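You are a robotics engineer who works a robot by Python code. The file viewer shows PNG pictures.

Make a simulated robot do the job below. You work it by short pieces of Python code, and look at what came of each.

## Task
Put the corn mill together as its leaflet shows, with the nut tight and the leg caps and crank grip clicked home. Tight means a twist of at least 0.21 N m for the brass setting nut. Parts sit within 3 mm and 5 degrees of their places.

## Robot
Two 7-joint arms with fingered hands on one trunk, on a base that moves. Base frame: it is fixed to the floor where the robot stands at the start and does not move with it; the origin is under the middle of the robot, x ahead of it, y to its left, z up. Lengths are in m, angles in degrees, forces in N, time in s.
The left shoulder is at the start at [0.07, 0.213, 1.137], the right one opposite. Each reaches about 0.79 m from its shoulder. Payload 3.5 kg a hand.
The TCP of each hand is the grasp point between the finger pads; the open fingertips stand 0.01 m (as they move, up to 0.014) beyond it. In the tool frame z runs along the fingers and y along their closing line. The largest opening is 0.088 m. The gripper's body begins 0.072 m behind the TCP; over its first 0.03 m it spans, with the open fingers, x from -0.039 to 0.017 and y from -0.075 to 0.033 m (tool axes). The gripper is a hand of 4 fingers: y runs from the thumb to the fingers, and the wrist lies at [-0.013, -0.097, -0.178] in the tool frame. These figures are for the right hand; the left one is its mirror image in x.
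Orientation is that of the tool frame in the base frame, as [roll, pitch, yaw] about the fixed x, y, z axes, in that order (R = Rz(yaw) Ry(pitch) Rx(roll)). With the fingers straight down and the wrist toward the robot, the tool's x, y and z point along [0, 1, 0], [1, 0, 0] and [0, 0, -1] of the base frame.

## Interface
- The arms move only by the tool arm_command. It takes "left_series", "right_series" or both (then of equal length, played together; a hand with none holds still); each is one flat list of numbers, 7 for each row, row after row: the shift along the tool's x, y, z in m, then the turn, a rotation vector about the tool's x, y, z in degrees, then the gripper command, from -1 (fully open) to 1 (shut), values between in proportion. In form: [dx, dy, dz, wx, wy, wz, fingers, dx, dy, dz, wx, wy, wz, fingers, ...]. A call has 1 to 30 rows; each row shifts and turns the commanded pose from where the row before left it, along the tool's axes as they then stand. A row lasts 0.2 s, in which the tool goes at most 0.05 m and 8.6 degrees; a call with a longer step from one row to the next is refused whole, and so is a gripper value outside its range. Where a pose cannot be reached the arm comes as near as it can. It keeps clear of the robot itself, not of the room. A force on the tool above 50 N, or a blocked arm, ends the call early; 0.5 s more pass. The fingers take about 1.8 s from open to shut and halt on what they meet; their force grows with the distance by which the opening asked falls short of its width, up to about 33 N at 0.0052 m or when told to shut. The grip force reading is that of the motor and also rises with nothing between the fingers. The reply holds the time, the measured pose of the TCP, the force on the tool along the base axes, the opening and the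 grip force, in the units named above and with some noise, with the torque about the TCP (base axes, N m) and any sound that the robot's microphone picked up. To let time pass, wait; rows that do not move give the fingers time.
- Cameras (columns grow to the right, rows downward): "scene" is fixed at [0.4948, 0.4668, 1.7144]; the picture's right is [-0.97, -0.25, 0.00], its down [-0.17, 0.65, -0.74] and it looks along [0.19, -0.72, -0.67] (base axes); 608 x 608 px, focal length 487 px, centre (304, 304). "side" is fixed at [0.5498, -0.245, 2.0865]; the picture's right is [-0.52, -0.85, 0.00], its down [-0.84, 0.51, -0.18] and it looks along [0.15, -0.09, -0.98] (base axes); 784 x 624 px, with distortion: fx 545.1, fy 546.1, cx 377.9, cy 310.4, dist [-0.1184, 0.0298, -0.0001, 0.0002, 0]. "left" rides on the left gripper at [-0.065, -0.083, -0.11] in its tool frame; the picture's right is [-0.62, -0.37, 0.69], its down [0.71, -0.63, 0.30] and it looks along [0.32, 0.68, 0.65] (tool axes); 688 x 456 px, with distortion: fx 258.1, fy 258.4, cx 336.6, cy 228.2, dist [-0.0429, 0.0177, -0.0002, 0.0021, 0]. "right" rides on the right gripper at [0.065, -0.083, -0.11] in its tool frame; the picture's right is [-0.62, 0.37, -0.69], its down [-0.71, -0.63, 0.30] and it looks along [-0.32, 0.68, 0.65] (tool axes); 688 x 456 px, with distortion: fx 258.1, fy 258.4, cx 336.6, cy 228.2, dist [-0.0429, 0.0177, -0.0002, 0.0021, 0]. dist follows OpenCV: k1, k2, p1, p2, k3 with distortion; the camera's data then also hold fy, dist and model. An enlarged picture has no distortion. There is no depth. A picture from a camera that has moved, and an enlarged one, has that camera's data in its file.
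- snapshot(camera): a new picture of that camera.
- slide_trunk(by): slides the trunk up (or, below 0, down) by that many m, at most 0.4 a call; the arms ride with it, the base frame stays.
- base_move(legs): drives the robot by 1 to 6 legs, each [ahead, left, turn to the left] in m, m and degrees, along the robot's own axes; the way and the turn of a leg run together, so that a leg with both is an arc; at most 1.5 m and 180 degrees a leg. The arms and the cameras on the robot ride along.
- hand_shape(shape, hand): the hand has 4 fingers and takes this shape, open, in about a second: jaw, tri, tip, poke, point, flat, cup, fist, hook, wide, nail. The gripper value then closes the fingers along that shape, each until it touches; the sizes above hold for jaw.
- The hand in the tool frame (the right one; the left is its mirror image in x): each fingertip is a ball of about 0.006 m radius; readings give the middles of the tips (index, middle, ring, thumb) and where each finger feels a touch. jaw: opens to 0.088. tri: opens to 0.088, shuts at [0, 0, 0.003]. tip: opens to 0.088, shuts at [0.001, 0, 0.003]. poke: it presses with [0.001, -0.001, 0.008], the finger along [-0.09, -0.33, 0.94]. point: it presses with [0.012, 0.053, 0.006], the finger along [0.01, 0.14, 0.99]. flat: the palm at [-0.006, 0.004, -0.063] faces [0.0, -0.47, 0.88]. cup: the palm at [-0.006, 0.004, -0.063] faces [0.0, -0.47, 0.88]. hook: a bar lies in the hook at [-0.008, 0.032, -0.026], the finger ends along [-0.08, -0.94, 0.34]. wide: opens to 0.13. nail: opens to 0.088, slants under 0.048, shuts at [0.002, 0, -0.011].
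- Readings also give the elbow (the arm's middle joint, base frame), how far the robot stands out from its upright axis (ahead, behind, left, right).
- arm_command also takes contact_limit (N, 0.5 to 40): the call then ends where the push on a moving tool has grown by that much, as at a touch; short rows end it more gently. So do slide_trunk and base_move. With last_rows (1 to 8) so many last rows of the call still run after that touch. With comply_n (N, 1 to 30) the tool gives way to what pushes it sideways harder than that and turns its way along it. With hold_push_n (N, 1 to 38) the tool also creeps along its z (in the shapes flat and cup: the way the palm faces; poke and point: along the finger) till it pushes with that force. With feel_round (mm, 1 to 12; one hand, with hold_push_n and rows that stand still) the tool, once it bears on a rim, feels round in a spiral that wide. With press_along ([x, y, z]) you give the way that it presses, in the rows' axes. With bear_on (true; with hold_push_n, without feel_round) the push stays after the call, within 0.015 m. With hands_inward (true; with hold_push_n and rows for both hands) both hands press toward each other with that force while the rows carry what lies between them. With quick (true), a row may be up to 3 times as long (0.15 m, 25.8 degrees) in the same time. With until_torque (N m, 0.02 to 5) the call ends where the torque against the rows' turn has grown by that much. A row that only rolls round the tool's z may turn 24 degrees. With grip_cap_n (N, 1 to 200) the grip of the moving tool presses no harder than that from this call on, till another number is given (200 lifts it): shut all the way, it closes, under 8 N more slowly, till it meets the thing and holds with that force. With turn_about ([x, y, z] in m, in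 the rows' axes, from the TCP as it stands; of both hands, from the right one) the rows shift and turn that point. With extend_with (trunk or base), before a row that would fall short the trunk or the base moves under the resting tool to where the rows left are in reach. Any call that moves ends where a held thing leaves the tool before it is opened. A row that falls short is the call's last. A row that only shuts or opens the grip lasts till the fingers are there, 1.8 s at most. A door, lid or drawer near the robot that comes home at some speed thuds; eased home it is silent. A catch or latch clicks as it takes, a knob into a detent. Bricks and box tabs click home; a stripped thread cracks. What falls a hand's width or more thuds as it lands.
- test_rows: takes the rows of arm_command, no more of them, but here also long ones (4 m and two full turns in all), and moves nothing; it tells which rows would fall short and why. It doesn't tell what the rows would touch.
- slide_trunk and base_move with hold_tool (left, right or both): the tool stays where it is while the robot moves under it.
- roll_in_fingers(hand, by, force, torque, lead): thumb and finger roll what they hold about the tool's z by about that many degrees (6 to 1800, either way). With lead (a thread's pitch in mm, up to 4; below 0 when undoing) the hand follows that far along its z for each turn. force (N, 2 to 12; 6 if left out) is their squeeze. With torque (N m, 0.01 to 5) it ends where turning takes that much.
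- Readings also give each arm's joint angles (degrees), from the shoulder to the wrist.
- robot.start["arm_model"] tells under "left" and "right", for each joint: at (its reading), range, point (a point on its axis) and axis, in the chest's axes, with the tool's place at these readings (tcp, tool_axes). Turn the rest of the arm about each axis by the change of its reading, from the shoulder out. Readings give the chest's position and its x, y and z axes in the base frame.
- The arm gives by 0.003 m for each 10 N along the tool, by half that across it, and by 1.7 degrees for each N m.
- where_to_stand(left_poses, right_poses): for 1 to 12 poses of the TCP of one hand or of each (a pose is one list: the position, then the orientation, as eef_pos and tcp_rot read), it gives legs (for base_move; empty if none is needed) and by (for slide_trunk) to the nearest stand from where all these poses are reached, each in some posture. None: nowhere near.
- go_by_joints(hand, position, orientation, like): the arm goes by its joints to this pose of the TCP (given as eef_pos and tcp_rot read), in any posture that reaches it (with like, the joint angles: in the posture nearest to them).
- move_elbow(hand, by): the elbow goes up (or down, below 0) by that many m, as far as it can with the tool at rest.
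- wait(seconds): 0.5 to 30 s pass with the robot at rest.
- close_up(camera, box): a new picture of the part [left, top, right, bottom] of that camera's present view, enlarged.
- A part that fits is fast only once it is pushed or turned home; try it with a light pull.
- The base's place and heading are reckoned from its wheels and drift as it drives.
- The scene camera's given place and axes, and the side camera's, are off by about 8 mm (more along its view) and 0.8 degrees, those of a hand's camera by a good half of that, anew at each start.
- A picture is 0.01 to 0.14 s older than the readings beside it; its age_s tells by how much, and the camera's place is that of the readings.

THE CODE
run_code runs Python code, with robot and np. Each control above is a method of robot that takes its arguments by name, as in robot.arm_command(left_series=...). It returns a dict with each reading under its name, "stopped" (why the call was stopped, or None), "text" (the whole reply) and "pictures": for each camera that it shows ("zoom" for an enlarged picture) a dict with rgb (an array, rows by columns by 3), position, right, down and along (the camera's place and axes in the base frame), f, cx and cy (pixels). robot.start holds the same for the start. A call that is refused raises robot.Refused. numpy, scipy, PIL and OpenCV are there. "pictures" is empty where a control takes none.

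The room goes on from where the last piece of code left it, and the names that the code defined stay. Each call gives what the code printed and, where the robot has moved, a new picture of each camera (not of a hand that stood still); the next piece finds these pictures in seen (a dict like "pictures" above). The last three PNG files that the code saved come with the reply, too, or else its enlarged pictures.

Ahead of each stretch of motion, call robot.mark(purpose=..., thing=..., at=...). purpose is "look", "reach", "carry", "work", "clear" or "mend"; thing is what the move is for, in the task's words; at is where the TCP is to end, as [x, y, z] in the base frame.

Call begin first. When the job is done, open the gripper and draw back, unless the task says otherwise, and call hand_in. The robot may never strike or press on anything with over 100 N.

Request:
begin()

```text
The code runs in /workdir/runs/start0.
t: 0.0
left_eef_pos: [0.5702, 0.0297, 1.0967]
left_tcp_rot: [-179.9, 0.0, 90.0]
left_wrist_force: [0.5, -0.4, -0.5]
left_wrist_torque: [-0.02, 0.02, 0.02]
left_width: 0.0877
left_finger_force: 0.0
left_shape: jaw
left_fingertips: [[-0.0045, 0.0496, 0.0015], [0.0098, 0.0505, 0.0025], [0.0231, 0.0495, -0.0006], [-0.0005, -0.0501, -0.0001]]
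left_joint angles: [149.6, -3.9, 35.7, 88.1, 34.4, -24.1, 3.1]
left_elbow: [0.238, 0.1765, 1.3789]
right_eef_pos: [0.3683, -0.4252, 1.1509]
right_tcp_rot: [-179.9, -0.2, 90.0]
right_wrist_force: [0.3, 0.2, 0.3]
right_wrist_torque: [0.01, 0.01, 0.02]
right_width: 0.0874
right_finger_force: 0.1
right_shape: jaw
right_fingertips: [[0.0051, 0.0488, 0.002], [-0.0089, 0.0499, 0.0027], [-0.0233, 0.0498, 0.0001], [0.0007, -0.0499, 0.0015]]
right_joint angles: [169.6, -3.6, -67.8, 114.9, -54.4, -30.7, -22.7]
right_elbow: [0.1314, -0.2226, 1.4254]
trunk travel left (down, up): [-0.7, 0.14]
robot x, y, heading: [0.0017, 0.0049, -0.0]
stands out: [0.634, 0.265, 0.272, 0.485]
chest position: [0.0022, -0.0008, 1.1362]
chest axes: [[1.0, 0.0, -0.0025], [0.0, 1.0, 0.0011], [0.0025, -0.0011, 1.0]]
at 0 s; pictures: scene, right, left, side
```

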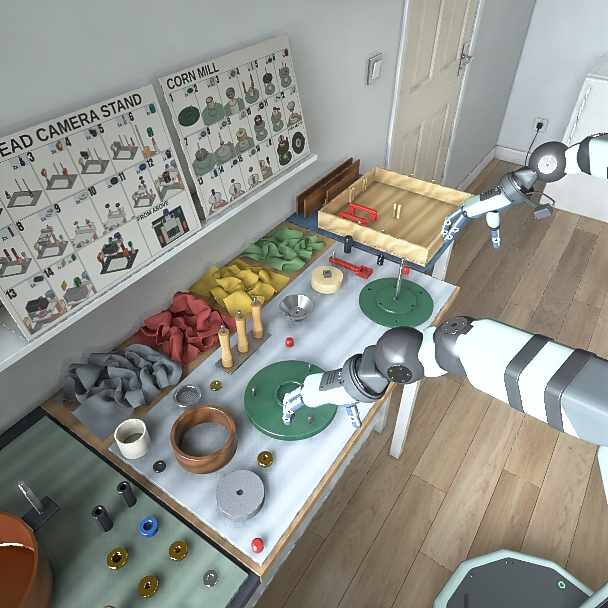

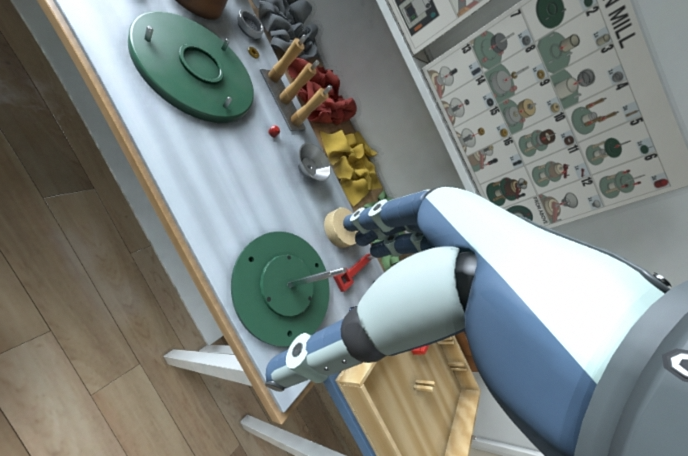

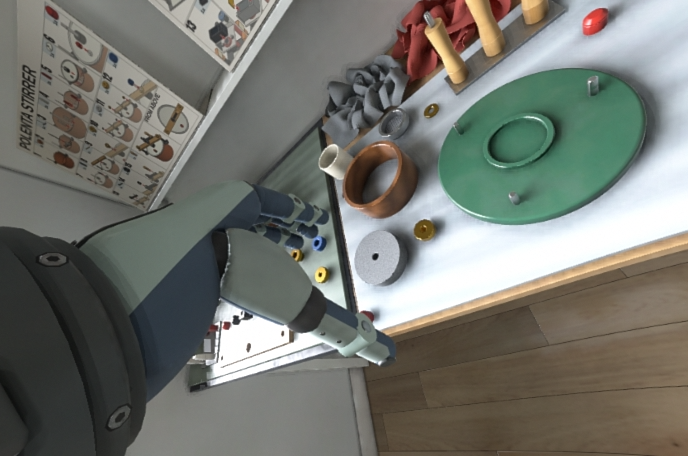

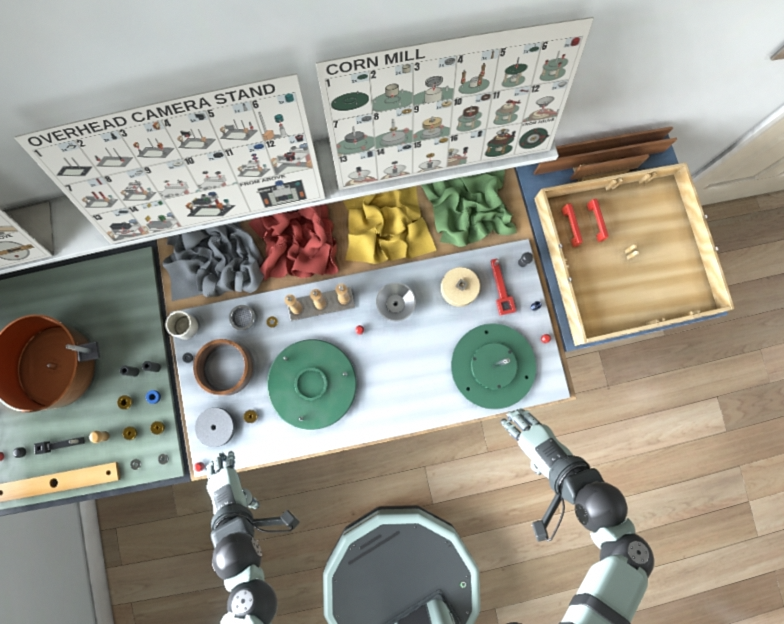

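```python
from PIL import Image
import cv2, os
print(os.getcwd())
print(robot.start.keys())
for k,v in robot.start['pictures'].items():
    print(k, {a:b for a,b in v.items() if a!='rgb'})
r=robot.close_up(camera='side', box=[310,10,600,200])
print(r['text'])
print({a:b for a,b in r['pictures']['zoom'].items() if a!='rgb'}, r['pictures']['zoom']['rgb'].shape)
```

```text
/workdir/runs/start0
dict_keys(['stopped', 'text', 't', 'left_eef_pos', 'left_tcp_rot', 'left_wrist_force', 'left_wrist_torque', 'left_width', 'left_finger_force', 'left_shape', 'left_fingertips', 'left_joint angles', 'left_elbow', 'right_eef_pos', 'right_tcp_rot', 'right_wrist_force', 'right_wrist_torque', 'right_width', 'right_finger_force', 'right_shape', 'right_fingertips', 'right_joint angles', 'right_elbow', 'trunk travel left (down, up)', 'robot x, y, heading', 'stands out', 'chest position', 'chest axes', 'pictures', 'arm_model'])
scene {'position': array([0.4948, 0.4668, 1.7144]), 'right': array([-0.9677, -0.252 ,  0.    ]), 'down': array([-0.1692,  0.6498, -0.741 ]), 'along': array([ 0.1867, -0.7171, -0.6715]), 'f': 487.4, 'cx': 304.0, 'cy': 304.0, 'age_s': 0.116}
right {'position': array([ 0.2866, -0.3602,  1.2586]), 'right': array([ 0.369 , -0.6211,  0.6914]), 'down': array([-0.6314, -0.7135, -0.304 ]), 'along': array([ 0.6821, -0.3244, -0.6554]), 'f': 258.1, 'cx': 336.6, 'cy': 228.2, 'fy': 258.4, 'dist': array([-0.0429,  0.0177, -0.0002,  0.0021,  0.    ]), 'model': 'radial', 'age_s': 0.04}
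left {'position': array([ 0.4871, -0.036 ,  1.2052]), 'right': array([-0.3698, -0.6201, -0.6919]), 'down': array([-0.6311,  0.7142, -0.3029]), 'along': array([ 0.6819,  0.3246, -0.6555]), 'f': 258.1, 'cx': 336.6, 'cy': 228.2, 'fy': 258.4, 'dist': array([-0.0429,  0.0177, -0.0002,  0.0021,  0.    ]), 'model': 'radial', 'age_s': 0.022}
side {'position': array([ 0.5498, -0.245 ,  2.0865]), 'right': array([-0.5226, -0.8526,  0.    ]), 'down': array([-0.839 ,  0.5143, -0.1778]), 'along': array([ 0.1516, -0.0929, -0.9841]), 'f': 545.1, 'cx': 377.9, 'cy': 310.4, 'fy': 546.1, 'dist': array([-1.184e-01,  2.980e-02, -1.000e-04,  2.000e-04,  0.000e+00]), 'model': 'radial', 'age_s': 0.068}
2.57 times; it has an f, cx and cy of its own
{'position': array([ 0.5498, -0.245 ,  2.0865]), 'right': array([-0.5226, -0.8526,  0.    ]), 'down': array([-0.839 ,  0.5143, -0.1778]), 'along': array([ 0.1516, -0.0929, -0.9841]), 'f': 1400.3, 'cx': 181.2, 'cy': 864.1, 'age_s': 0.068} (630, 784, 3)
at 0 s; pictures: 002_zoom.png
```

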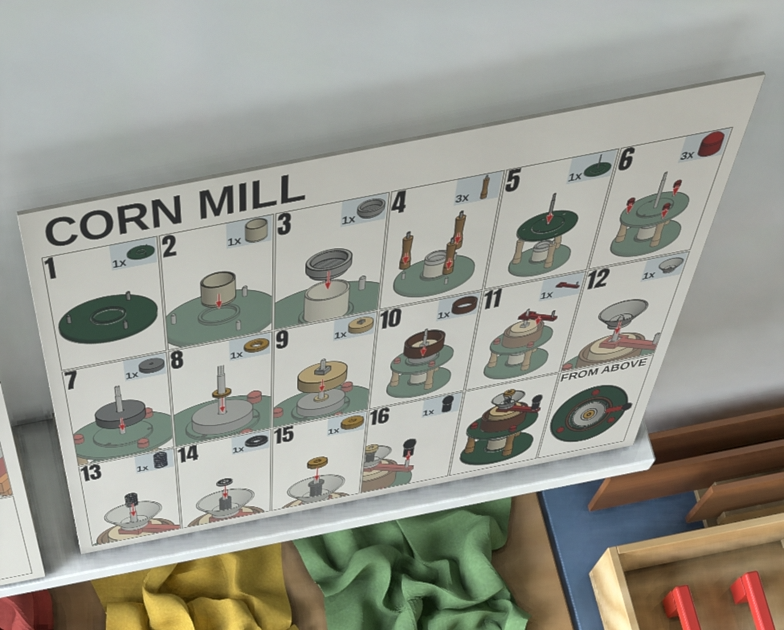

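```python
def zoom(cam, box, name=None):
    r=robot.close_up(camera=cam, box=[float(b) for b in box])
    p=r['pictures']['zoom']
    if name: Image.fromarray(p['rgb']).save(name)
    return p
zoom('side',[322,55,452,150],'a.png');zoom('side',[445,30,585,130],'b.png');zoom('side',[330,105,460,195],'c.png')
```

```text
at 0 s; pictures: a.png, b.png, c.png
```

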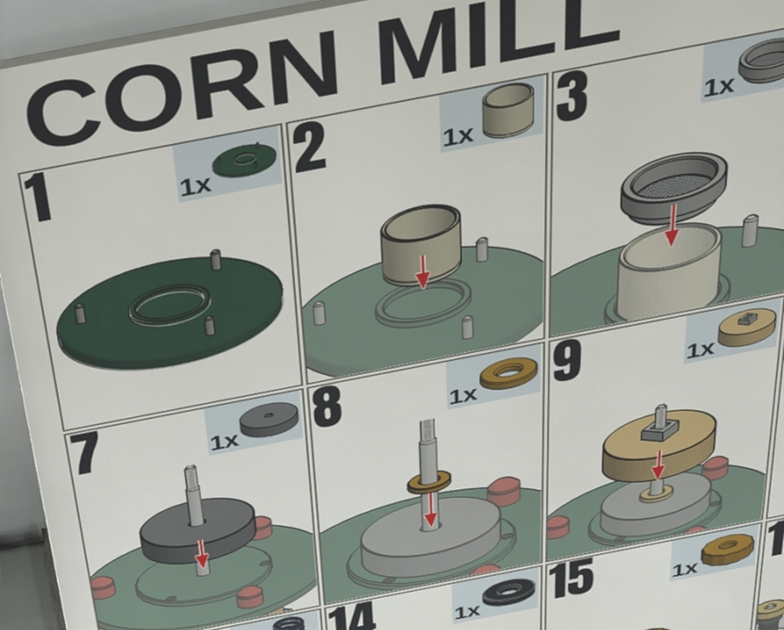

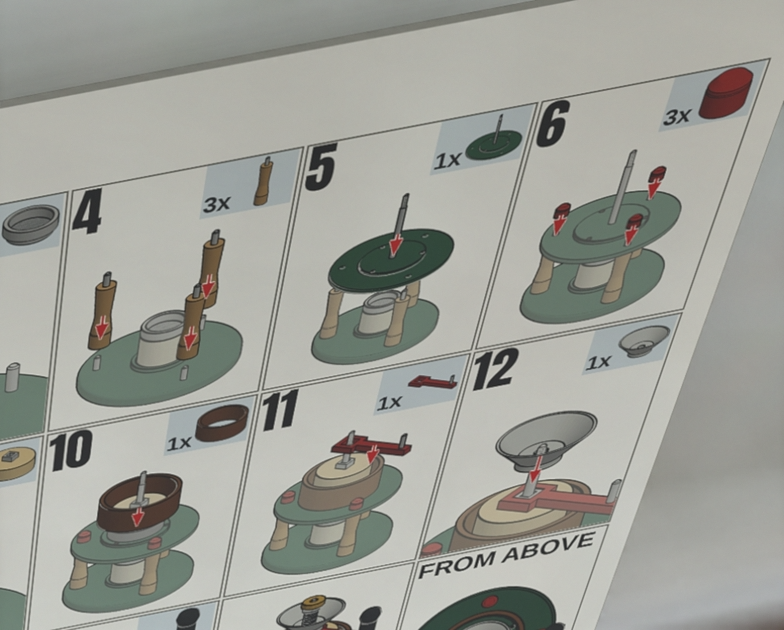

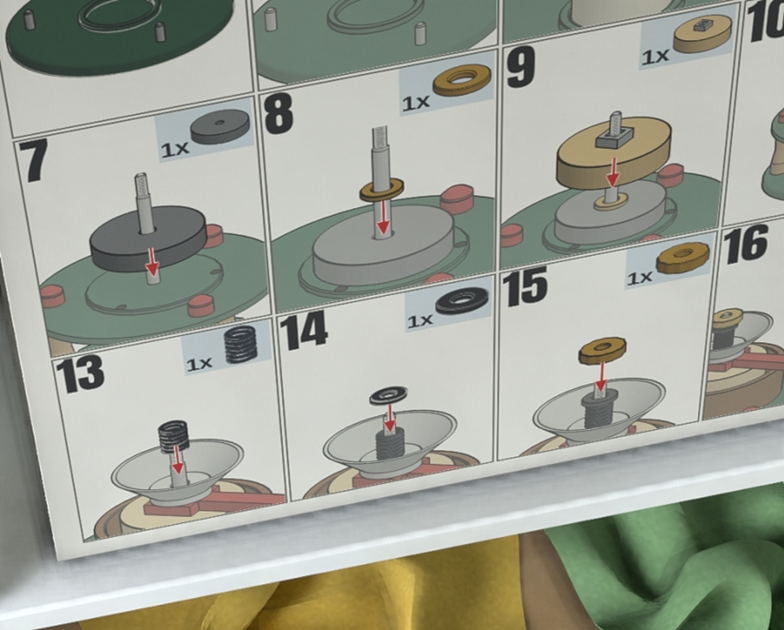

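```python
zoom('side',[445,85,575,175],'a.png');zoom('scene',[155,55,255,155],'b.png');zoom('scene',[215,40,315,140],'c.png')
```

```text
at 0 s; pictures: a.png, b.png, c.png
```

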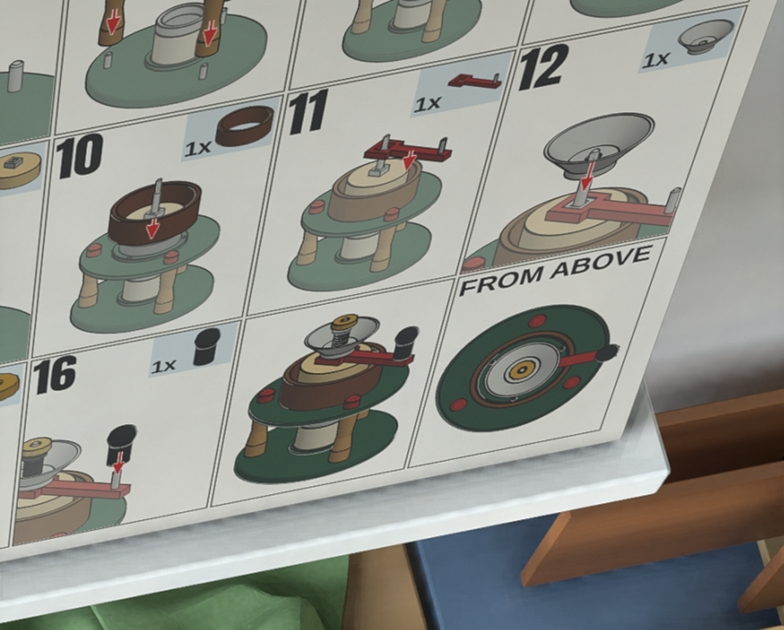

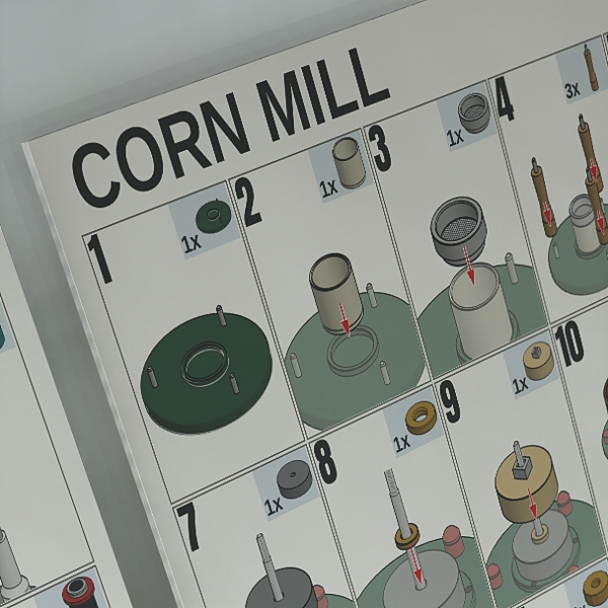

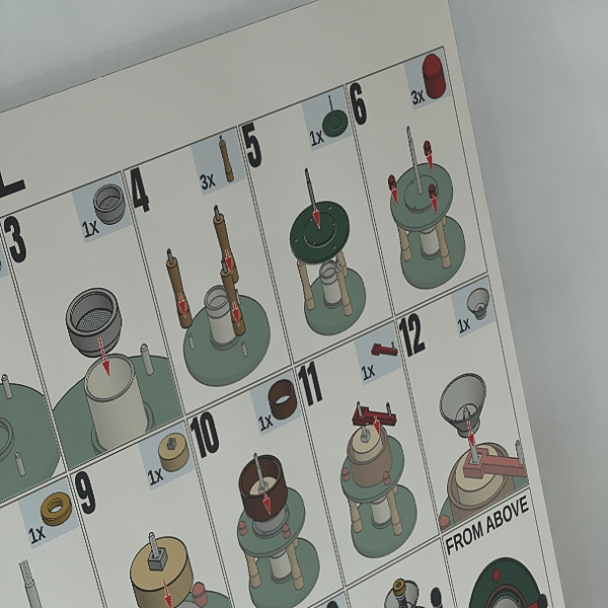

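```python
zoom('side',[155,295,305,415],'a.png');zoom('side',[175,370,315,482],'b.png');zoom('side',[265,265,425,393],'c.png')
```

```text
at 0 s; pictures: a.png, b.png, c.png
```

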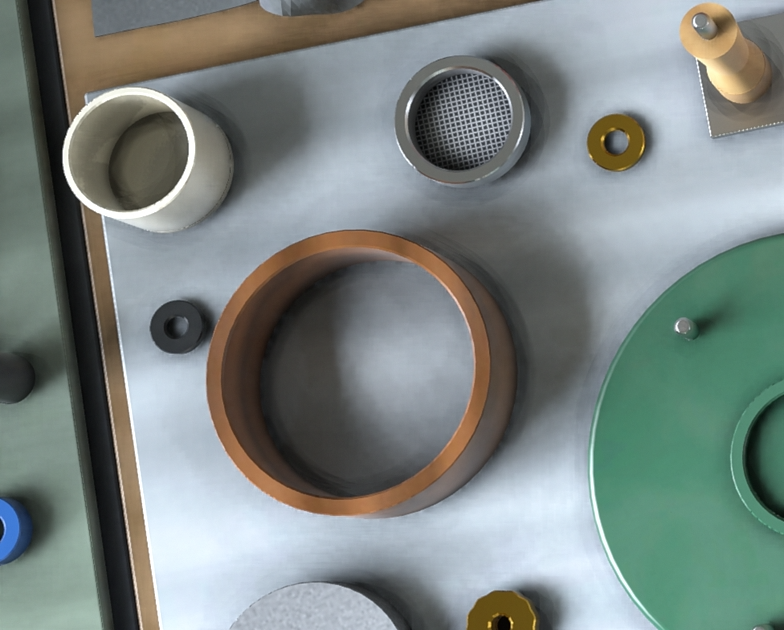

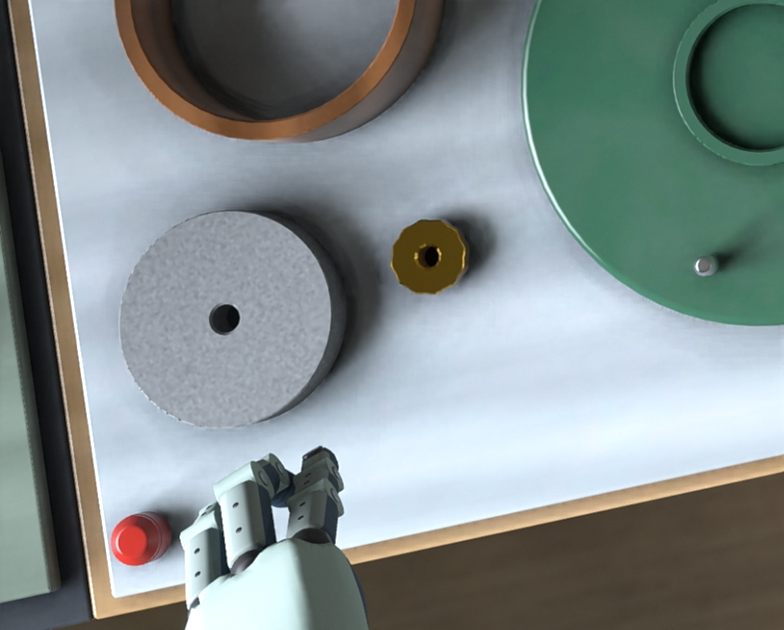

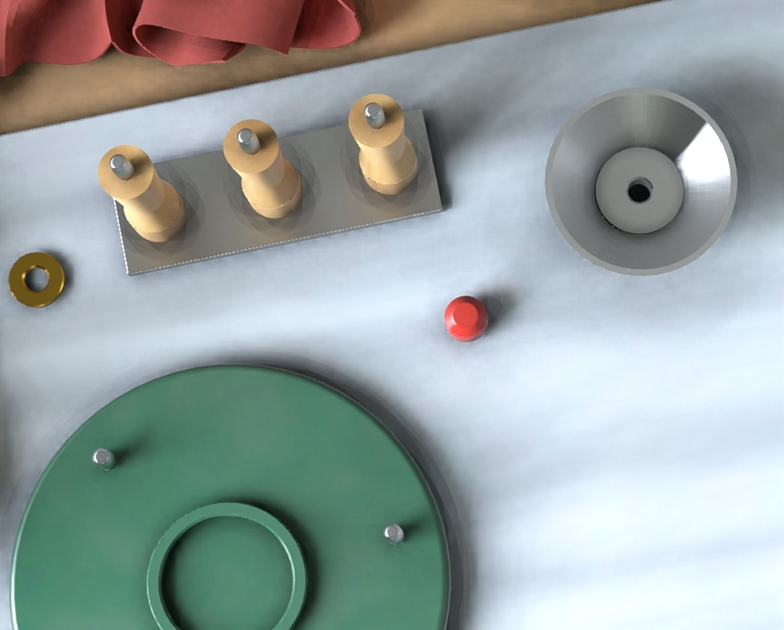

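```python
zoom('side',[425,235,565,347],'a.png');zoom('side',[435,315,565,419],'b.png');zoom('scene',[300,220,440,360],'c.png')
```

```text
at 0 s; pictures: a.png, b.png, c.png
```

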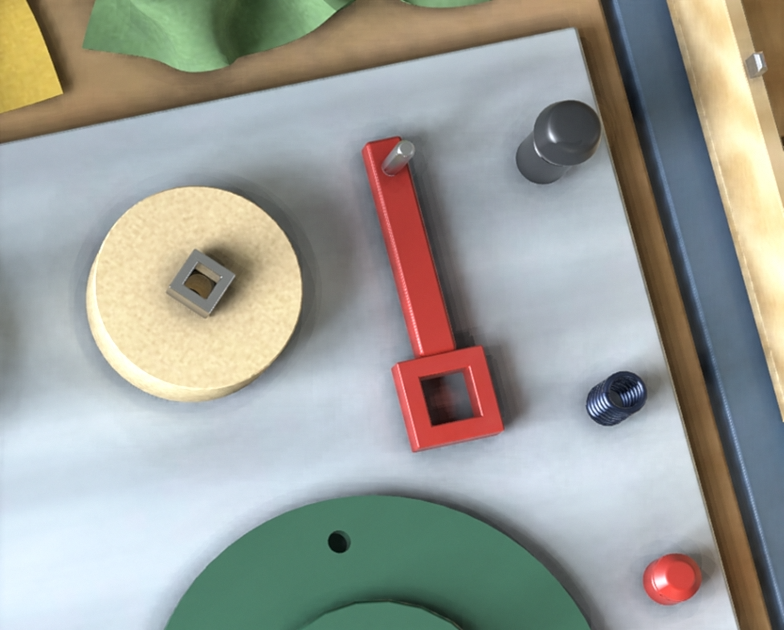

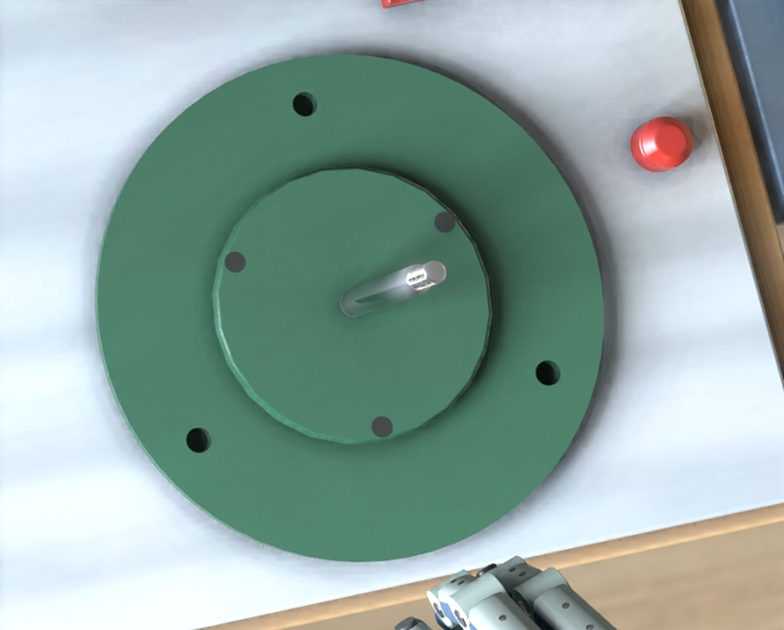

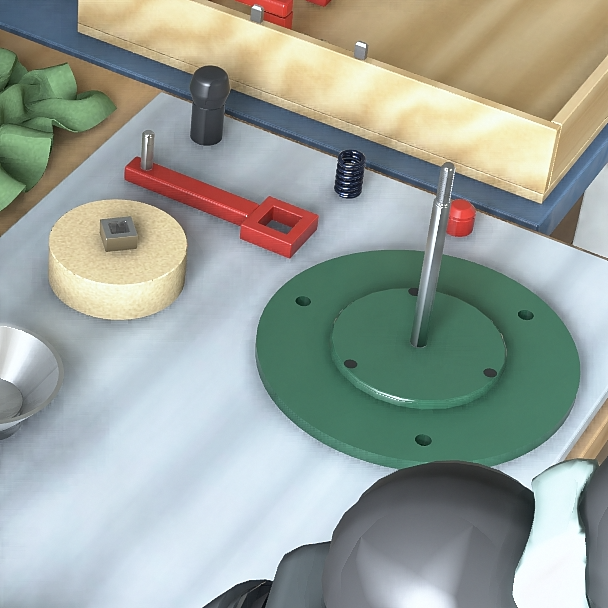

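```python
zoom('scene',[105,365,245,505],'a.png');zoom('scene',[185,430,315,560],'b.png');zoom('scene',[195,275,335,415],'c.png')
```

```text
at 0 s; pictures: a.png, b.png, c.png
```

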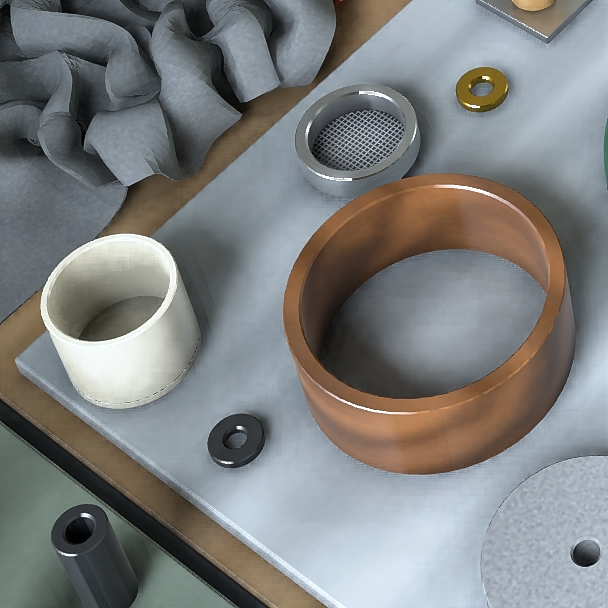

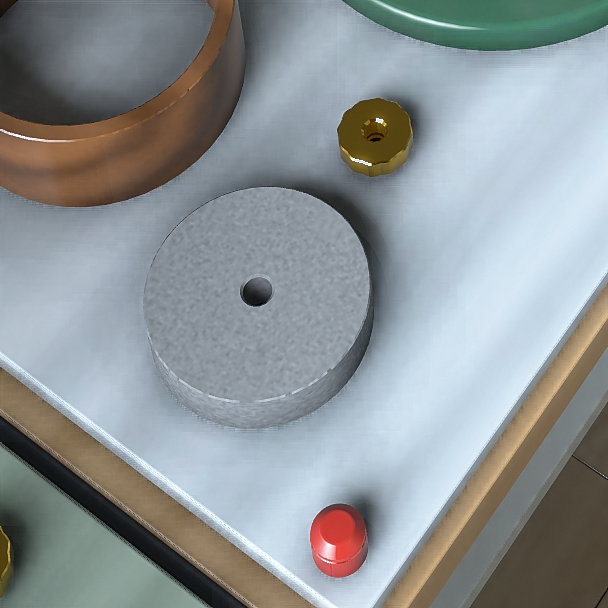

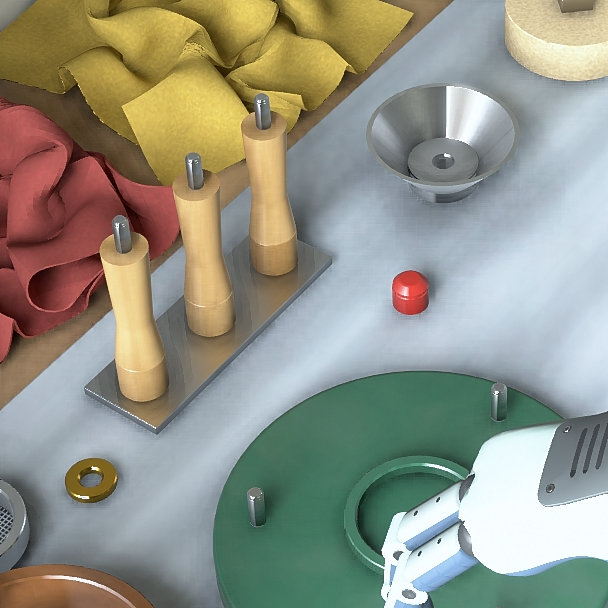

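```python
from scipy.spatial.transform import Rotation as Rot
from scipy.optimize import least_squares
import pickle, json
np.set_printoptions(precision=4, suppress=True, linewidth=160)
PICS={}
def zoom(cam, box, name=None, key=None):
    r=robot.close_up(camera=cam, box=[float(b) for b in box])
    p=dict(r['pictures']['zoom']); p['cam']=cam; p['box']=box
    if key: PICS[key]=p
    if name: Image.fromarray(p['rgb']).save(name)
    return p
print(json.dumps(robot.start['arm_model'],default=lambda o:o.tolist()))
p=zoom('left',[430,40,660,240],'a.png','L0a');print(p['rgb'].shape,p['f'])
p=zoom('left',[305,95,465,300],'b.png','L0b');print(p['rgb'].shape,p['f'])
p=zoom('right',[220,200,400,360],'c.png','R0a');print(p['rgb'].shape,p['f'])
r=robot.close_up(camera='left', box=[0,0,100,100]); print(r.keys()); print(r['text'])
```

```text
{"left": {"at": [149.59, -3.87, 35.68, 88.1, 34.45, -24.06, 3.11], "range": [[-66.0, 170.0], [-23.0, 147.0], [-147.0, 147.0], [2.0, 144.0], [-84.0, 84.0], [-115.0, 115.0], [-172.0, 172.0]], "point": [[0.0672, 0.1466, 0.0002], [0.0672, 0.2141, 0.0001], [0.1117, 0.2082, 0.0764], [0.2353, 0.1776, 0.2416], [0.4038, 0.0468, 0.1752], [0.4672, 0.0451, 0.1404], [0.5004, 0.0449, 0.0966]], "axis": [[0.0, -1.0, 0.0011], [-0.8637, 0.0005, 0.504], [-0.5029, 0.0666, -0.8618], [0.5315, 0.8101, -0.2475], [0.48, -0.0473, 0.876], [-0.0434, -0.9986, -0.0301], [-0.6044, 0.0023, 0.7967]], "slides": [false, false, false, false, false, false, false], "tcp": [0.5646, 0.032, -0.0371], "tool_axes": [[0.0002, 1.0, -0.0028], [1.0, -0.0002, 0.0032], [0.0032, -0.0028, -1.0]]}, "right": {"at": [169.57, -3.62, -67.82, 114.85, -54.42, -30.74, -22.65], "range": [[-66.0, 170.0], [-23.0, 147.0], [-147.0, 147.0], [2.0, 144.0], [-84.0, 84.0], [-115.0, 115.0], [-172.0, 172.0]], "point":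 [[0.0672, -0.1442, 0.0005], [0.0672, -0.2117, 0.0006], [0.083, -0.206, 0.0875], [0.1309, -0.2194, 0.29], [0.2004, -0.4208, 0.2225], [0.2651, -0.435, 0.1936], [0.2984, -0.4351, 0.1498]], "axis": [[0.0, -1.0, 0.0011], [0.9839, -0.0002, -0.1787], [0.1783, 0.0643, 0.9819], [0.9068, 0.3766, -0.1893], [-0.3223, 0.3301, -0.8872], [-0.3068, -0.9231, -0.232], [0.605, -0.001, -0.7962]], "slides": [false, false, false, false, false, false, false], "tcp": [0.3627, -0.4227, 0.0162], "tool_axes": [[0.0001, 1.0, -0.0011], [1.0, -0.0001, 0.004], [0.004, -0.0011, -1.0]]}}
(452, 688, 3) 571.4
(452, 688, 3) 562.5
(452, 688, 3) 717.8
dict_keys(['stopped', 'text', '4.38 times; it has an f, cx and cy of its own', 'pictures'])
4.38 times; it has an f, cx and cy of its own
at 0 s; pictures: a.png, b.png, c.png
```

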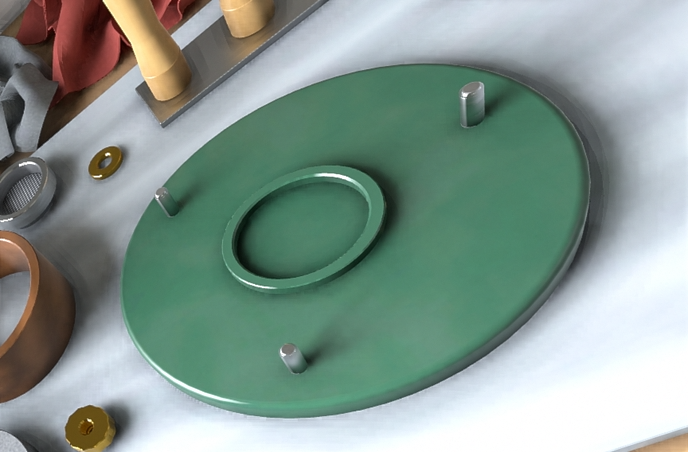

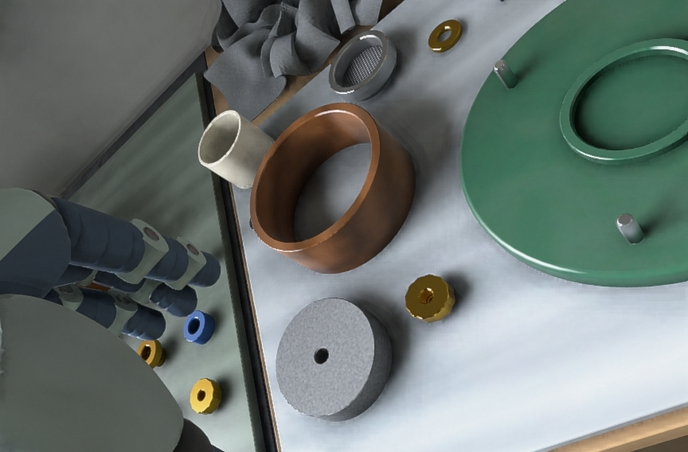

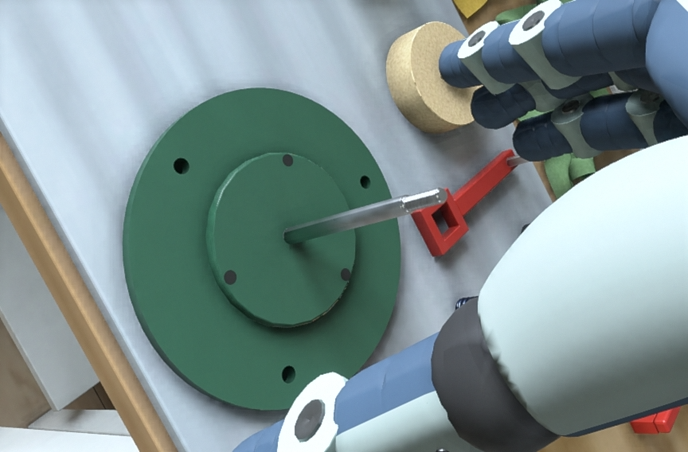

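```python
for k,(c,b) in dict(S1=('side',[155,295,305,415]),S2=('side',[175,370,315,482]),S3=('side',[265,265,425,393]),S4=('side',[425,235,565,347]),S5=('side',[435,315,565,419]),
   C1=('scene',[300,220,440,360]),C2=('scene',[105,365,245,505]),C3=('scene',[185,430,315,560]),C4=('scene',[195,275,335,415])).items():
    zoom(c,b,None,k)
zoom('right',[120,0,340,190],'a.png','R0b')
CAL={c:np.zeros(6) for c in ['scene','side','left','right']}
def campose(p,cal=None):
    cal=CAL if cal is None else cal
    R=np.array([p['right'],p['down'],p['along']]).T
    U,_,Vt=np.linalg.svd(R); R=U@Vt
    d=cal[p['cam']]
    return np.array(p['position'])+R@d[:3], R@Rot.from_rotvec(d[3:]).as_matrix()
def proj(p,X,cal=None):
    o,R=campose(p,cal); Y=(np.atleast_2d(X)-o)@R
    x=Y[:,0]/Y[:,2]; y=Y[:,1]/Y[:,2]
    if 'dist' in p:
        k1,k2,p1,p2,k3=p['dist']; r2=x*x+y*y; s=1+k1*r2+k2*r2**2+k3*r2**3
        x,y=x*s+2*p1*x*y+p2*(r2+2*x*x), y*s+p1*(r2+2*y*y)+2*p2*x*y
    uv=np.stack([p['f']*x+p['cx'],p.get('fy',p['f'])*y+p['cy']],1)
    return uv if np.ndim(X)>1 else uv[0]
def ray(p,uv,cal=None):
    o,R=campose(p,cal)
    if 'dist' in p:
        K=np.array([[p['f'],0,p['cx']],[0,p['fy'],p['cy']],[0,0,1]])
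        x,y=cv2.undistortPoints(np.array([[uv]],float),K,np.array(p['dist']))[0,0]
    else: x,y=(uv[0]-p['cx'])/p['f'],(uv[1]-p['cy'])/p['f']
    d=R@np.array([x,y,1.]); return o,d/np.linalg.norm(d)
def onz(p,uv,z,cal=None):
    o,d=ray(p,uv,cal); return o+d*(z-o[2])/d[2]
def tri(obs,cal=None):
    A=np.zeros((3,3));b=np.zeros(3)
    for p,uv in obs:
        if isinstance(p,str): p=PICS[p]
        o,d=ray(p,uv,cal); M=np.eye(3)-np.outer(d,d); A+=M;b+=M@o
    return np.linalg.solve(A,b)
OBS={
'cup':{'S1':(131,153),'C2':(109,288),'L0b':(219,138)},
'sieve':{'S1':(460,119),'C2':(357,133),'L0b':(359,61)},
'bwash':{'S1':(616,141),'S3':(36,279),'C2':(482,87),'C4':(91,477),'L0a':(105,161),'L0b':(444,34)},
'kwash':{'S1':(177,327),'C2':(236,438)},
'hoop':{'S1':(348,372),'C2':(426,293)},
'pinA':{'S1':(684,326),'S3':(101,457),'C4':(255,492),'L0a':(161,192),'L0b':(500,66)},
'pinB':{'S2':(703,265),'L0a':(288,350),'L0b':(625,220)},
'pinC':{'S3':(393,531),'C4':(499,386),'L0a':(471,89)},
'leg1':{'S1':(701,21),'S3':(118,162),'C4':(120,219)},
'leg2':{'S3':(246,136),'C4':(192,157)},
'leg3':{'S3':(373,110),'C4':(261,97)},
'stone':{'S2':(224,318),'C3':(256,290),'C2':(586,553),'L0b':(321,356)},
'nut':{'S2':(428,256),'C3':(374,130),'L0a':(87,425),'L0b':(426,295)},
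'cap1':{'S2':(131,541),'C3':(338,521)},
'cap2':{'S3':(466,315),'C4':(410,278)},
'cap3':{'S4':(678,576),'S5':(667,142),'C1':(462,205)},
'hophole':{'S3':(640,189),'C4':(443,160)},
'runsq':{'S4':(204,278),'C1':(118,226)},
'crankpin':{'S4':(405,149),'C1':(148,133)},
'grip':{'S4':(570,129),'C1':(210,76)},
'spring':{'S4':(628,389),'C1':(351,158)},
'h1':{'S5':(304,104),'S4':(339,541),'C1':(303,301),'R0a':(365,182)},
'h2':{'S5':(547,373),'C1':(526,315),'R0a':(289,374)},
'h3':{'S5':(198,440),'C1':(423,440),'R0a':(181,166)},
'd1':{'S5':(444,222),'C1':(413,291),'R0a':(346,274)},
'd2':{'S5':(234,262),'C1':(350,364),'R0a':(288,160)},
'd3':{'S5':(381,426),'C1':(490,373),'R0a':(230,277)},
'spin':{'S5':(435,271),'C1':(447,165),'R0a':(443,194)},
}
cams=['scene','side','left','right']
SIG={'scene':np.r_[.005,.005,.008,[np.radians(.5)]*3],'side':np.r_[.005,.005,.008,[np.radians(.5)]*3],'left':np.r_[[.003]*3,[np.radians(.3)]*3],'right':np.r_[[.003]*3,[np.radians(.3)]*3]}
def BA(OBS):
    names=list(OBS); X0=np.array([tri(OBS[n].items()) for n in names])
    def res(v):
        cal={c:v[6*i:6*i+6] for i,c in enumerate(cams)}; X=v[24:].reshape(-1,3); r=[]
        for n,x in zip(names,X):
            for k,uv in OBS[n].items(): r+=list((proj(PICS[k],x,cal)-uv)/1.0)
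        for c in cams: r+=list(cal[c]/SIG[c])
        return np.array(r)
    s=least_squares(res,np.r_[np.concatenate([CAL[c] for c in cams]),X0.ravel()],loss='soft_l1',x_scale=1e-3)
    cal={c:s.x[6*i:6*i+6] for i,c in enumerate(cams)}
    return cal,dict(zip(names,s.x[24:].reshape(-1,3))),s
CAL,PT,s=BA(OBS)
for c in cams: print(c,CAL[c][:3]*1000,np.degrees(CAL[c][3:]))
for n in PT: print(n,PT[n],[tuple(np.round(proj(PICS[k],PT[n])-uv,1).tolist()) for k,uv in OBS[n].items()])
```

```text
scene [ 1.027  -0.7144  1.6847] [0.4939 0.1822 0.0593]
side [ 0.6899 -3.401  -9.5513] [ 0.1989 -0.0601  0.1326]
left [-0.0966  0.7217 -4.5202] [0.4806 0.2339 0.1297]
right [-2.5196 -1.436   4.3125] [ 0.2278 -0.2172 -0.3083]
cup [0.9433 0.0343 0.9193] [(-0.8, -0.5), (1.2, 0.5), (0.1, -1.0)]
sieve [ 0.8895 -0.0908  0.8891] [(0.5, 0.2), (-0.5, -0.4), (-0.3, 0.9)]
bwash [ 0.8481 -0.1435  0.8736] [(-0.0, 0.6), (0.3, -0.2), (-0.3, -0.4), (-0.1, 0.4), (-0.3, -0.1), (0.3, -0.1)]
kwash [0.8778 0.0642 0.8738] [(-0.0, -0.0), (0.0, 0.0)]
hoop [0.8108 0.0001 0.9158] [(0.4, 0.5), (-0.7, -0.1)]
pinA [ 0.7544 -0.1311  0.9063] [(-0.6, 0.0), (0.3, -0.3), (0.4, 0.3), (0.1, 0.4), (-0.1, -1.1)]
pinB [ 0.6245 -0.0937  0.907 ] [(0.7, 0.1), (-0.2, 0.0), (-0.4, 0.1)]
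pinC [ 0.6573 -0.2254  0.9067] [(-0.4, -0.1), (-0.1, 0.2), (0.4, -0.1)]
leg1 [ 0.8439 -0.208   0.995 ] [(-0.1, -0.2), (0.3, 0.4), (-0.3, -0.1)]
leg2 [ 0.8256 -0.26    0.9939] [(-0.1, -0.1), (0.1, 0.0)]
leg3 [ 0.8068 -0.3118  0.9946] [(0.1, 0.1), (-0.2, -0.0)]
stone [0.7085 0.0833 0.8909] [(-0.3, 0.4), (0.4, 0.7), (-0.5, -0.7), (0.6, -1.0)]
nut [0.6881 0.003  0.8826] [(-0.1, -0.6), (0.1, -0.5), (-0.5, 1.6), (0.4, 0.5)]
cap1 [0.6517 0.156  0.8905] [(0.1, 0.1), (-0.1, -0.0)]
cap2 [ 0.7263 -0.3048  0.8878] [(-0.2, -0.2), (0.4, 0.1)]
cap3 [ 0.4871 -0.6525  0.8891] [(-0.2, 0.8), (0.5, -0.2), (-1.1, -0.1)]
hophole [ 0.7349 -0.4048  0.8838] [(0.0, 0.0), (-0.0, -0.0)]
runsq [ 0.6903 -0.552   0.9081] [(-0.0, -0.0), (0.1, 0.0)]
crankpin [ 0.6924 -0.6518  0.9091] [(0.0, 0.0), (-0.0, -0.0)]
grip [ 0.6628 -0.7097  0.9208] [(-0.0, -0.0), (0.1, 0.0)]
spring [ 0.5618 -0.6776  0.8947] [(0.0, 0.1), (-0.1, -0.0)]
h1 [ 0.5718 -0.5461  0.8774] [(0.4, -0.2), (-0.2, 0.3), (-0.2, -0.1), (-0.2, -0.1)]
h2 [ 0.4379 -0.5672  0.8772] [(0.1, 0.2), (-0.3, 0.0), (0.1, -0.1)]
h3 [ 0.4864 -0.4409  0.8771] [(-0.4, -0.0), (0.3, -0.1), (0.2, 0.4)]
d1 [ 0.5063 -0.5645  0.884 ] [(-0.1, -0.4), (1.3, 0.2), (-0.0, -0.3)]
d2 [ 0.5354 -0.4883  0.8837] [(-0.1, -0.2), (0.2, -0.3), (-0.5, 0.0)]
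d3 [ 0.4548 -0.5014  0.8829] [(-0.1, 0.3), (-0.3, 0.1), (0.5, 0.2)]
spin [ 0.4989 -0.5186  1.0137] [(-0.0, -0.3), (0.7, 0.0), (-0.2, -0.2)]
at 0 s; pictures: a.png
```

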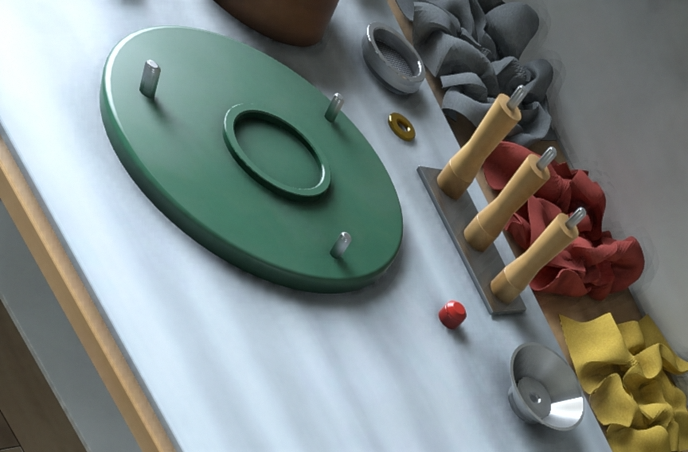

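```python
for n,uv in dict(pinB=(152,64),pinA=(339,96),pinC=(347,236),leg1=(523,89),leg2=(552,151),leg3=(582,212),bwash=(402,125),hophole=(535,398)).items(): OBS[n]['R0b']=uv
CAL,PT,s=BA(OBS)
for c in cams: print(c,CAL[c][:3]*1000,np.degrees(CAL[c][3:]))
for n in PT: print(n,PT[n],max(np.abs(proj(PICS[k],PT[n])-uv).max() for k,uv in OBS[n].items()).round(1))
FULL={c:dict(robot.start['pictures'][c],cam=c) for c in cams}
def snap(c):
    p=dict(robot.snapshot(camera=c)['pictures'][c],cam=c); FULL[c]=p; return p
def zat(cam,X,mag=6,key=None,name=None,fresh=False):
    if fresh: snap(cam)
    F=FULL[cam]; H,W=F['rgb'].shape[:2]; u,v=proj(F,np.array(X,float))
    w,h=W/mag,H/mag
    l=min(max(u-w/2,0),W-w); t=min(max(v-h/2,0),H-h)
    return zoom(cam,[l,t,l+w,t+h],name,key)
def circ(c,r,n=90,R=None):
    a=np.linspace(0,2*np.pi,n,endpoint=False); P=np.stack([r*np.cos(a),r*np.sin(a),0*a],1)
    if R is not None: P=P@R.T
    return np.array(c)+P
def crop(p,X,half=100,up=3,draw=None,grid=True):
    u,v=(proj(p,np.array(X,float)) if len(X)==3 else X); u0=int(round(u))-half; v0=int(round(v))-half
    M=np.array([[up,0,-(u0)*up+ (up-1)/2],[0,up,-(v0)*up+(up-1)/2]],float)
    im=cv2.warpAffine(np.ascontiguousarray(p['rgb']),M,(int(2*half*up),int(2*half*up)),flags=cv2.INTER_CUBIC)
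    T=lambda uv:(np.atleast_2d(uv)@M[:,:2].T+M[:,2])
    if draw:
        for d in draw:
            P,col=d if isinstance(d,tuple) else (d,(255,0,255))
            P=np.atleast_2d(P); q=T(proj(p,P) if P.shape[1]==3 else P)
            for a in q:
                if np.all(np.abs(a)<1e4): cv2.circle(im,(int(a[0]*16),int(a[1]*16)),16 if len(q)>4 else 40,col,-1,cv2.LINE_AA,4)
    if grid:
        st=10 if half<=50 else 20 if half<=110 else 50
        for g in range((u0//st+1)*st,u0+2*half,st):
            x=int(T((g,0))[0,0]); cv2.line(im,(x,0),(x,8),(255,255,0),1); cv2.putText(im,str(g),(x-12,20),0,.35,(255,255,0),1,cv2.LINE_AA)
        for g in range((v0//st+1)*st,v0+2*half,st):
            y=int(T((0,g))[0,1]); cv2.line(im,(0,y),(8,y),(255,255,0),1); cv2.putText(im,str(g),(10,y+4),0,.35,(255,255,0),1,cv2.LINE_AA)
    return im
def sheet(ims,name,cols=None):
    cols=cols or len(ims); h=max(i.shape[0] for i in ims); w=max(i.shape[1] for i in ims)
    rows=-(-len(ims)//cols); S=np.zeros((rows*h,cols*w,3),np.uint8)
    for k,i in enumerate(ims): S[k//cols*h:k//cols*h+i.shape[0],k%cols*w:k%cols*w+i.shape[1]]=i
    Image.fromarray(S).save(name)
from scipy.ndimage import map_coordinates, gaussian_filter
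def edges(p,P,w=4,thr=4):
    # search the strongest colour edge across the projected closed curve P
    if 'sm' not in p: p['sm']=np.stack([gaussian_filter(p['rgb'][...,i].astype(float),.7) for i in range(3)])
    q=proj(p,P); t=np.roll(q,-1,0)-np.roll(q,1,0); t/=np.linalg.norm(t,axis=1)[:,None]; n=np.stack([t[:,1],-t[:,0]],1)
    s=np.arange(-w-1,w+1.01,.25); S=q[:,None]+s[None,:,None]*n[:,None]
    I=np.stack([map_coordinates(p['sm'][i],[S[...,1],S[...,0]],order=1,mode='nearest') for i in range(3)])
    G=np.linalg.norm(I[:,:,8:]-I[:,:,:-8],axis=0)/2; ss=s[4:-4]
    k=G.argmax(1); g=G.max(1); H,W=p['rgb'].shape[:2]
    ok=(g>thr)&(k>0)&(k<len(ss)-1)&(q[:,0]>5)&(q[:,0]<W-5)&(q[:,1]>5)&(q[:,1]<H-5)
    return q+ss[k][:,None]*n,n,ok
def fitcirc(ps,c,r,fix=(),ws=(6,3,2),n=120,mask=None,verbose=True):
    v=np.r_[c,r].astype(float); free=[i for i in range(4) if i not in fix]
    for w in ws:
        E=[]
        for j,p in enumerate(ps):
            e,nn,ok=edges(p,circ(v[:3],v[3],n),w)
            if mask is not None: ok&=mask(p,circ(v[:3],v[3],n),v)
            E.append((p,e,nn,ok))
        def res(u):
            vv=v.copy(); vv[free]=u; P=circ(vv[:3],vv[3],n)
            return np.concatenate([((proj(p,P)-e)*nn).sum(1)[ok] for p,e,nn,ok in E])
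        s=least_squares(res,v[free],loss='cauchy',f_scale=.5,x_scale=1e-3); v[free]=s.x
    if verbose: print('  fit',v,'n',len(s.fun),'med',np.median(np.abs(s.fun)).round(2))
    return v
Z={}
for n in ['cup','sieve','hoop','stone','nut','leg2','cap2','hophole','runsq','grip','spring','cap1','cap3','bwash','kwash','crankpin']:
    X=PT[n].copy()
    if n=='leg2': X[2]-=.06
    Z[n]=[zat('side',X),zat('scene',X)]
def near(p,P,v):
    o,_=campose(p); d=o[:2]-v[:2]; return ((P[:,:2]-v[:2])@d/np.linalg.norm(d)/v[3])>.2
sheet([crop(Z['cup'][1],PT['cup'],150,2),crop(Z['sieve'][1],PT['sieve'],100,3),crop(Z['nut'][1],PT['nut'],75,4),crop(Z['grip'][1],PT['grip']-[0,0,.025],75,4)],'a.png',2)
sheet([crop(Z['cap2'][1],PT['cap2'],50,6),crop(Z['spring'][1],PT['spring']-[0,0,.01],50,6),crop(Z['runsq'][1],PT['runsq']-[0,0,.02],100,3),crop(Z['hophole'][1],PT['hophole'],100,3)],'b.png',2)
```

```text
scene [ 1.1251 -1.7356  1.2461] [0.4373 0.15   0.0855]
side [  0.9069  -2.9292 -10.7084] [ 0.26   -0.069   0.1273]
left [-0.0691  0.9104 -4.2281] [0.5295 0.217  0.0985]
right [-2.7841 -1.5965  6.2937] [ 0.115  -0.248  -0.4774]
cup [0.9442 0.0344 0.9191] 1.2
sieve [ 0.8904 -0.0909  0.8886] 0.9
bwash [ 0.849  -0.1437  0.8732] 0.6
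kwash [0.8788 0.0642 0.8735] 0.1
hoop [0.8116 0.0001 0.9155] 0.7
pinA [ 0.7551 -0.1312  0.9061] 1.2
pinB [ 0.6251 -0.0937  0.9062] 0.5
pinC [ 0.658  -0.2257  0.9062] 0.5
leg1 [ 0.8447 -0.2083  0.9946] 0.4
leg2 [ 0.8264 -0.2602  0.9935] 0.4
leg3 [ 0.8076 -0.3123  0.9937] 0.3
stone [0.7092 0.0834 0.8905] 1.2
nut [0.6888 0.003  0.8821] 1.5
cap1 [0.6524 0.1561 0.8901] 0.0
cap2 [ 0.7271 -0.3053  0.887 ] 0.3
cap3 [ 0.4876 -0.6538  0.8875] 1.0
hophole [ 0.7358 -0.4057  0.8826] 0.4
runsq [ 0.6911 -0.553   0.9069] 0.0
crankpin [ 0.6932 -0.6531  0.9076] 0.1
grip [ 0.6636 -0.7112  0.9192] 0.1
spring [ 0.5623 -0.679   0.8931] 0.1
h1 [ 0.5724 -0.5472  0.8759] 0.4
h2 [ 0.4383 -0.5682  0.8759] 0.2
h3 [ 0.4867 -0.4418  0.8757] 0.4
d1 [ 0.5068 -0.5656  0.8826] 1.4
d2 [ 0.5358 -0.4893  0.8822] 0.4
d3 [ 0.4552 -0.5023  0.8817] 0.2
spin [ 0.4992 -0.5193  1.0127] 0.8
at 0 s; pictures: a.png, b.png
```

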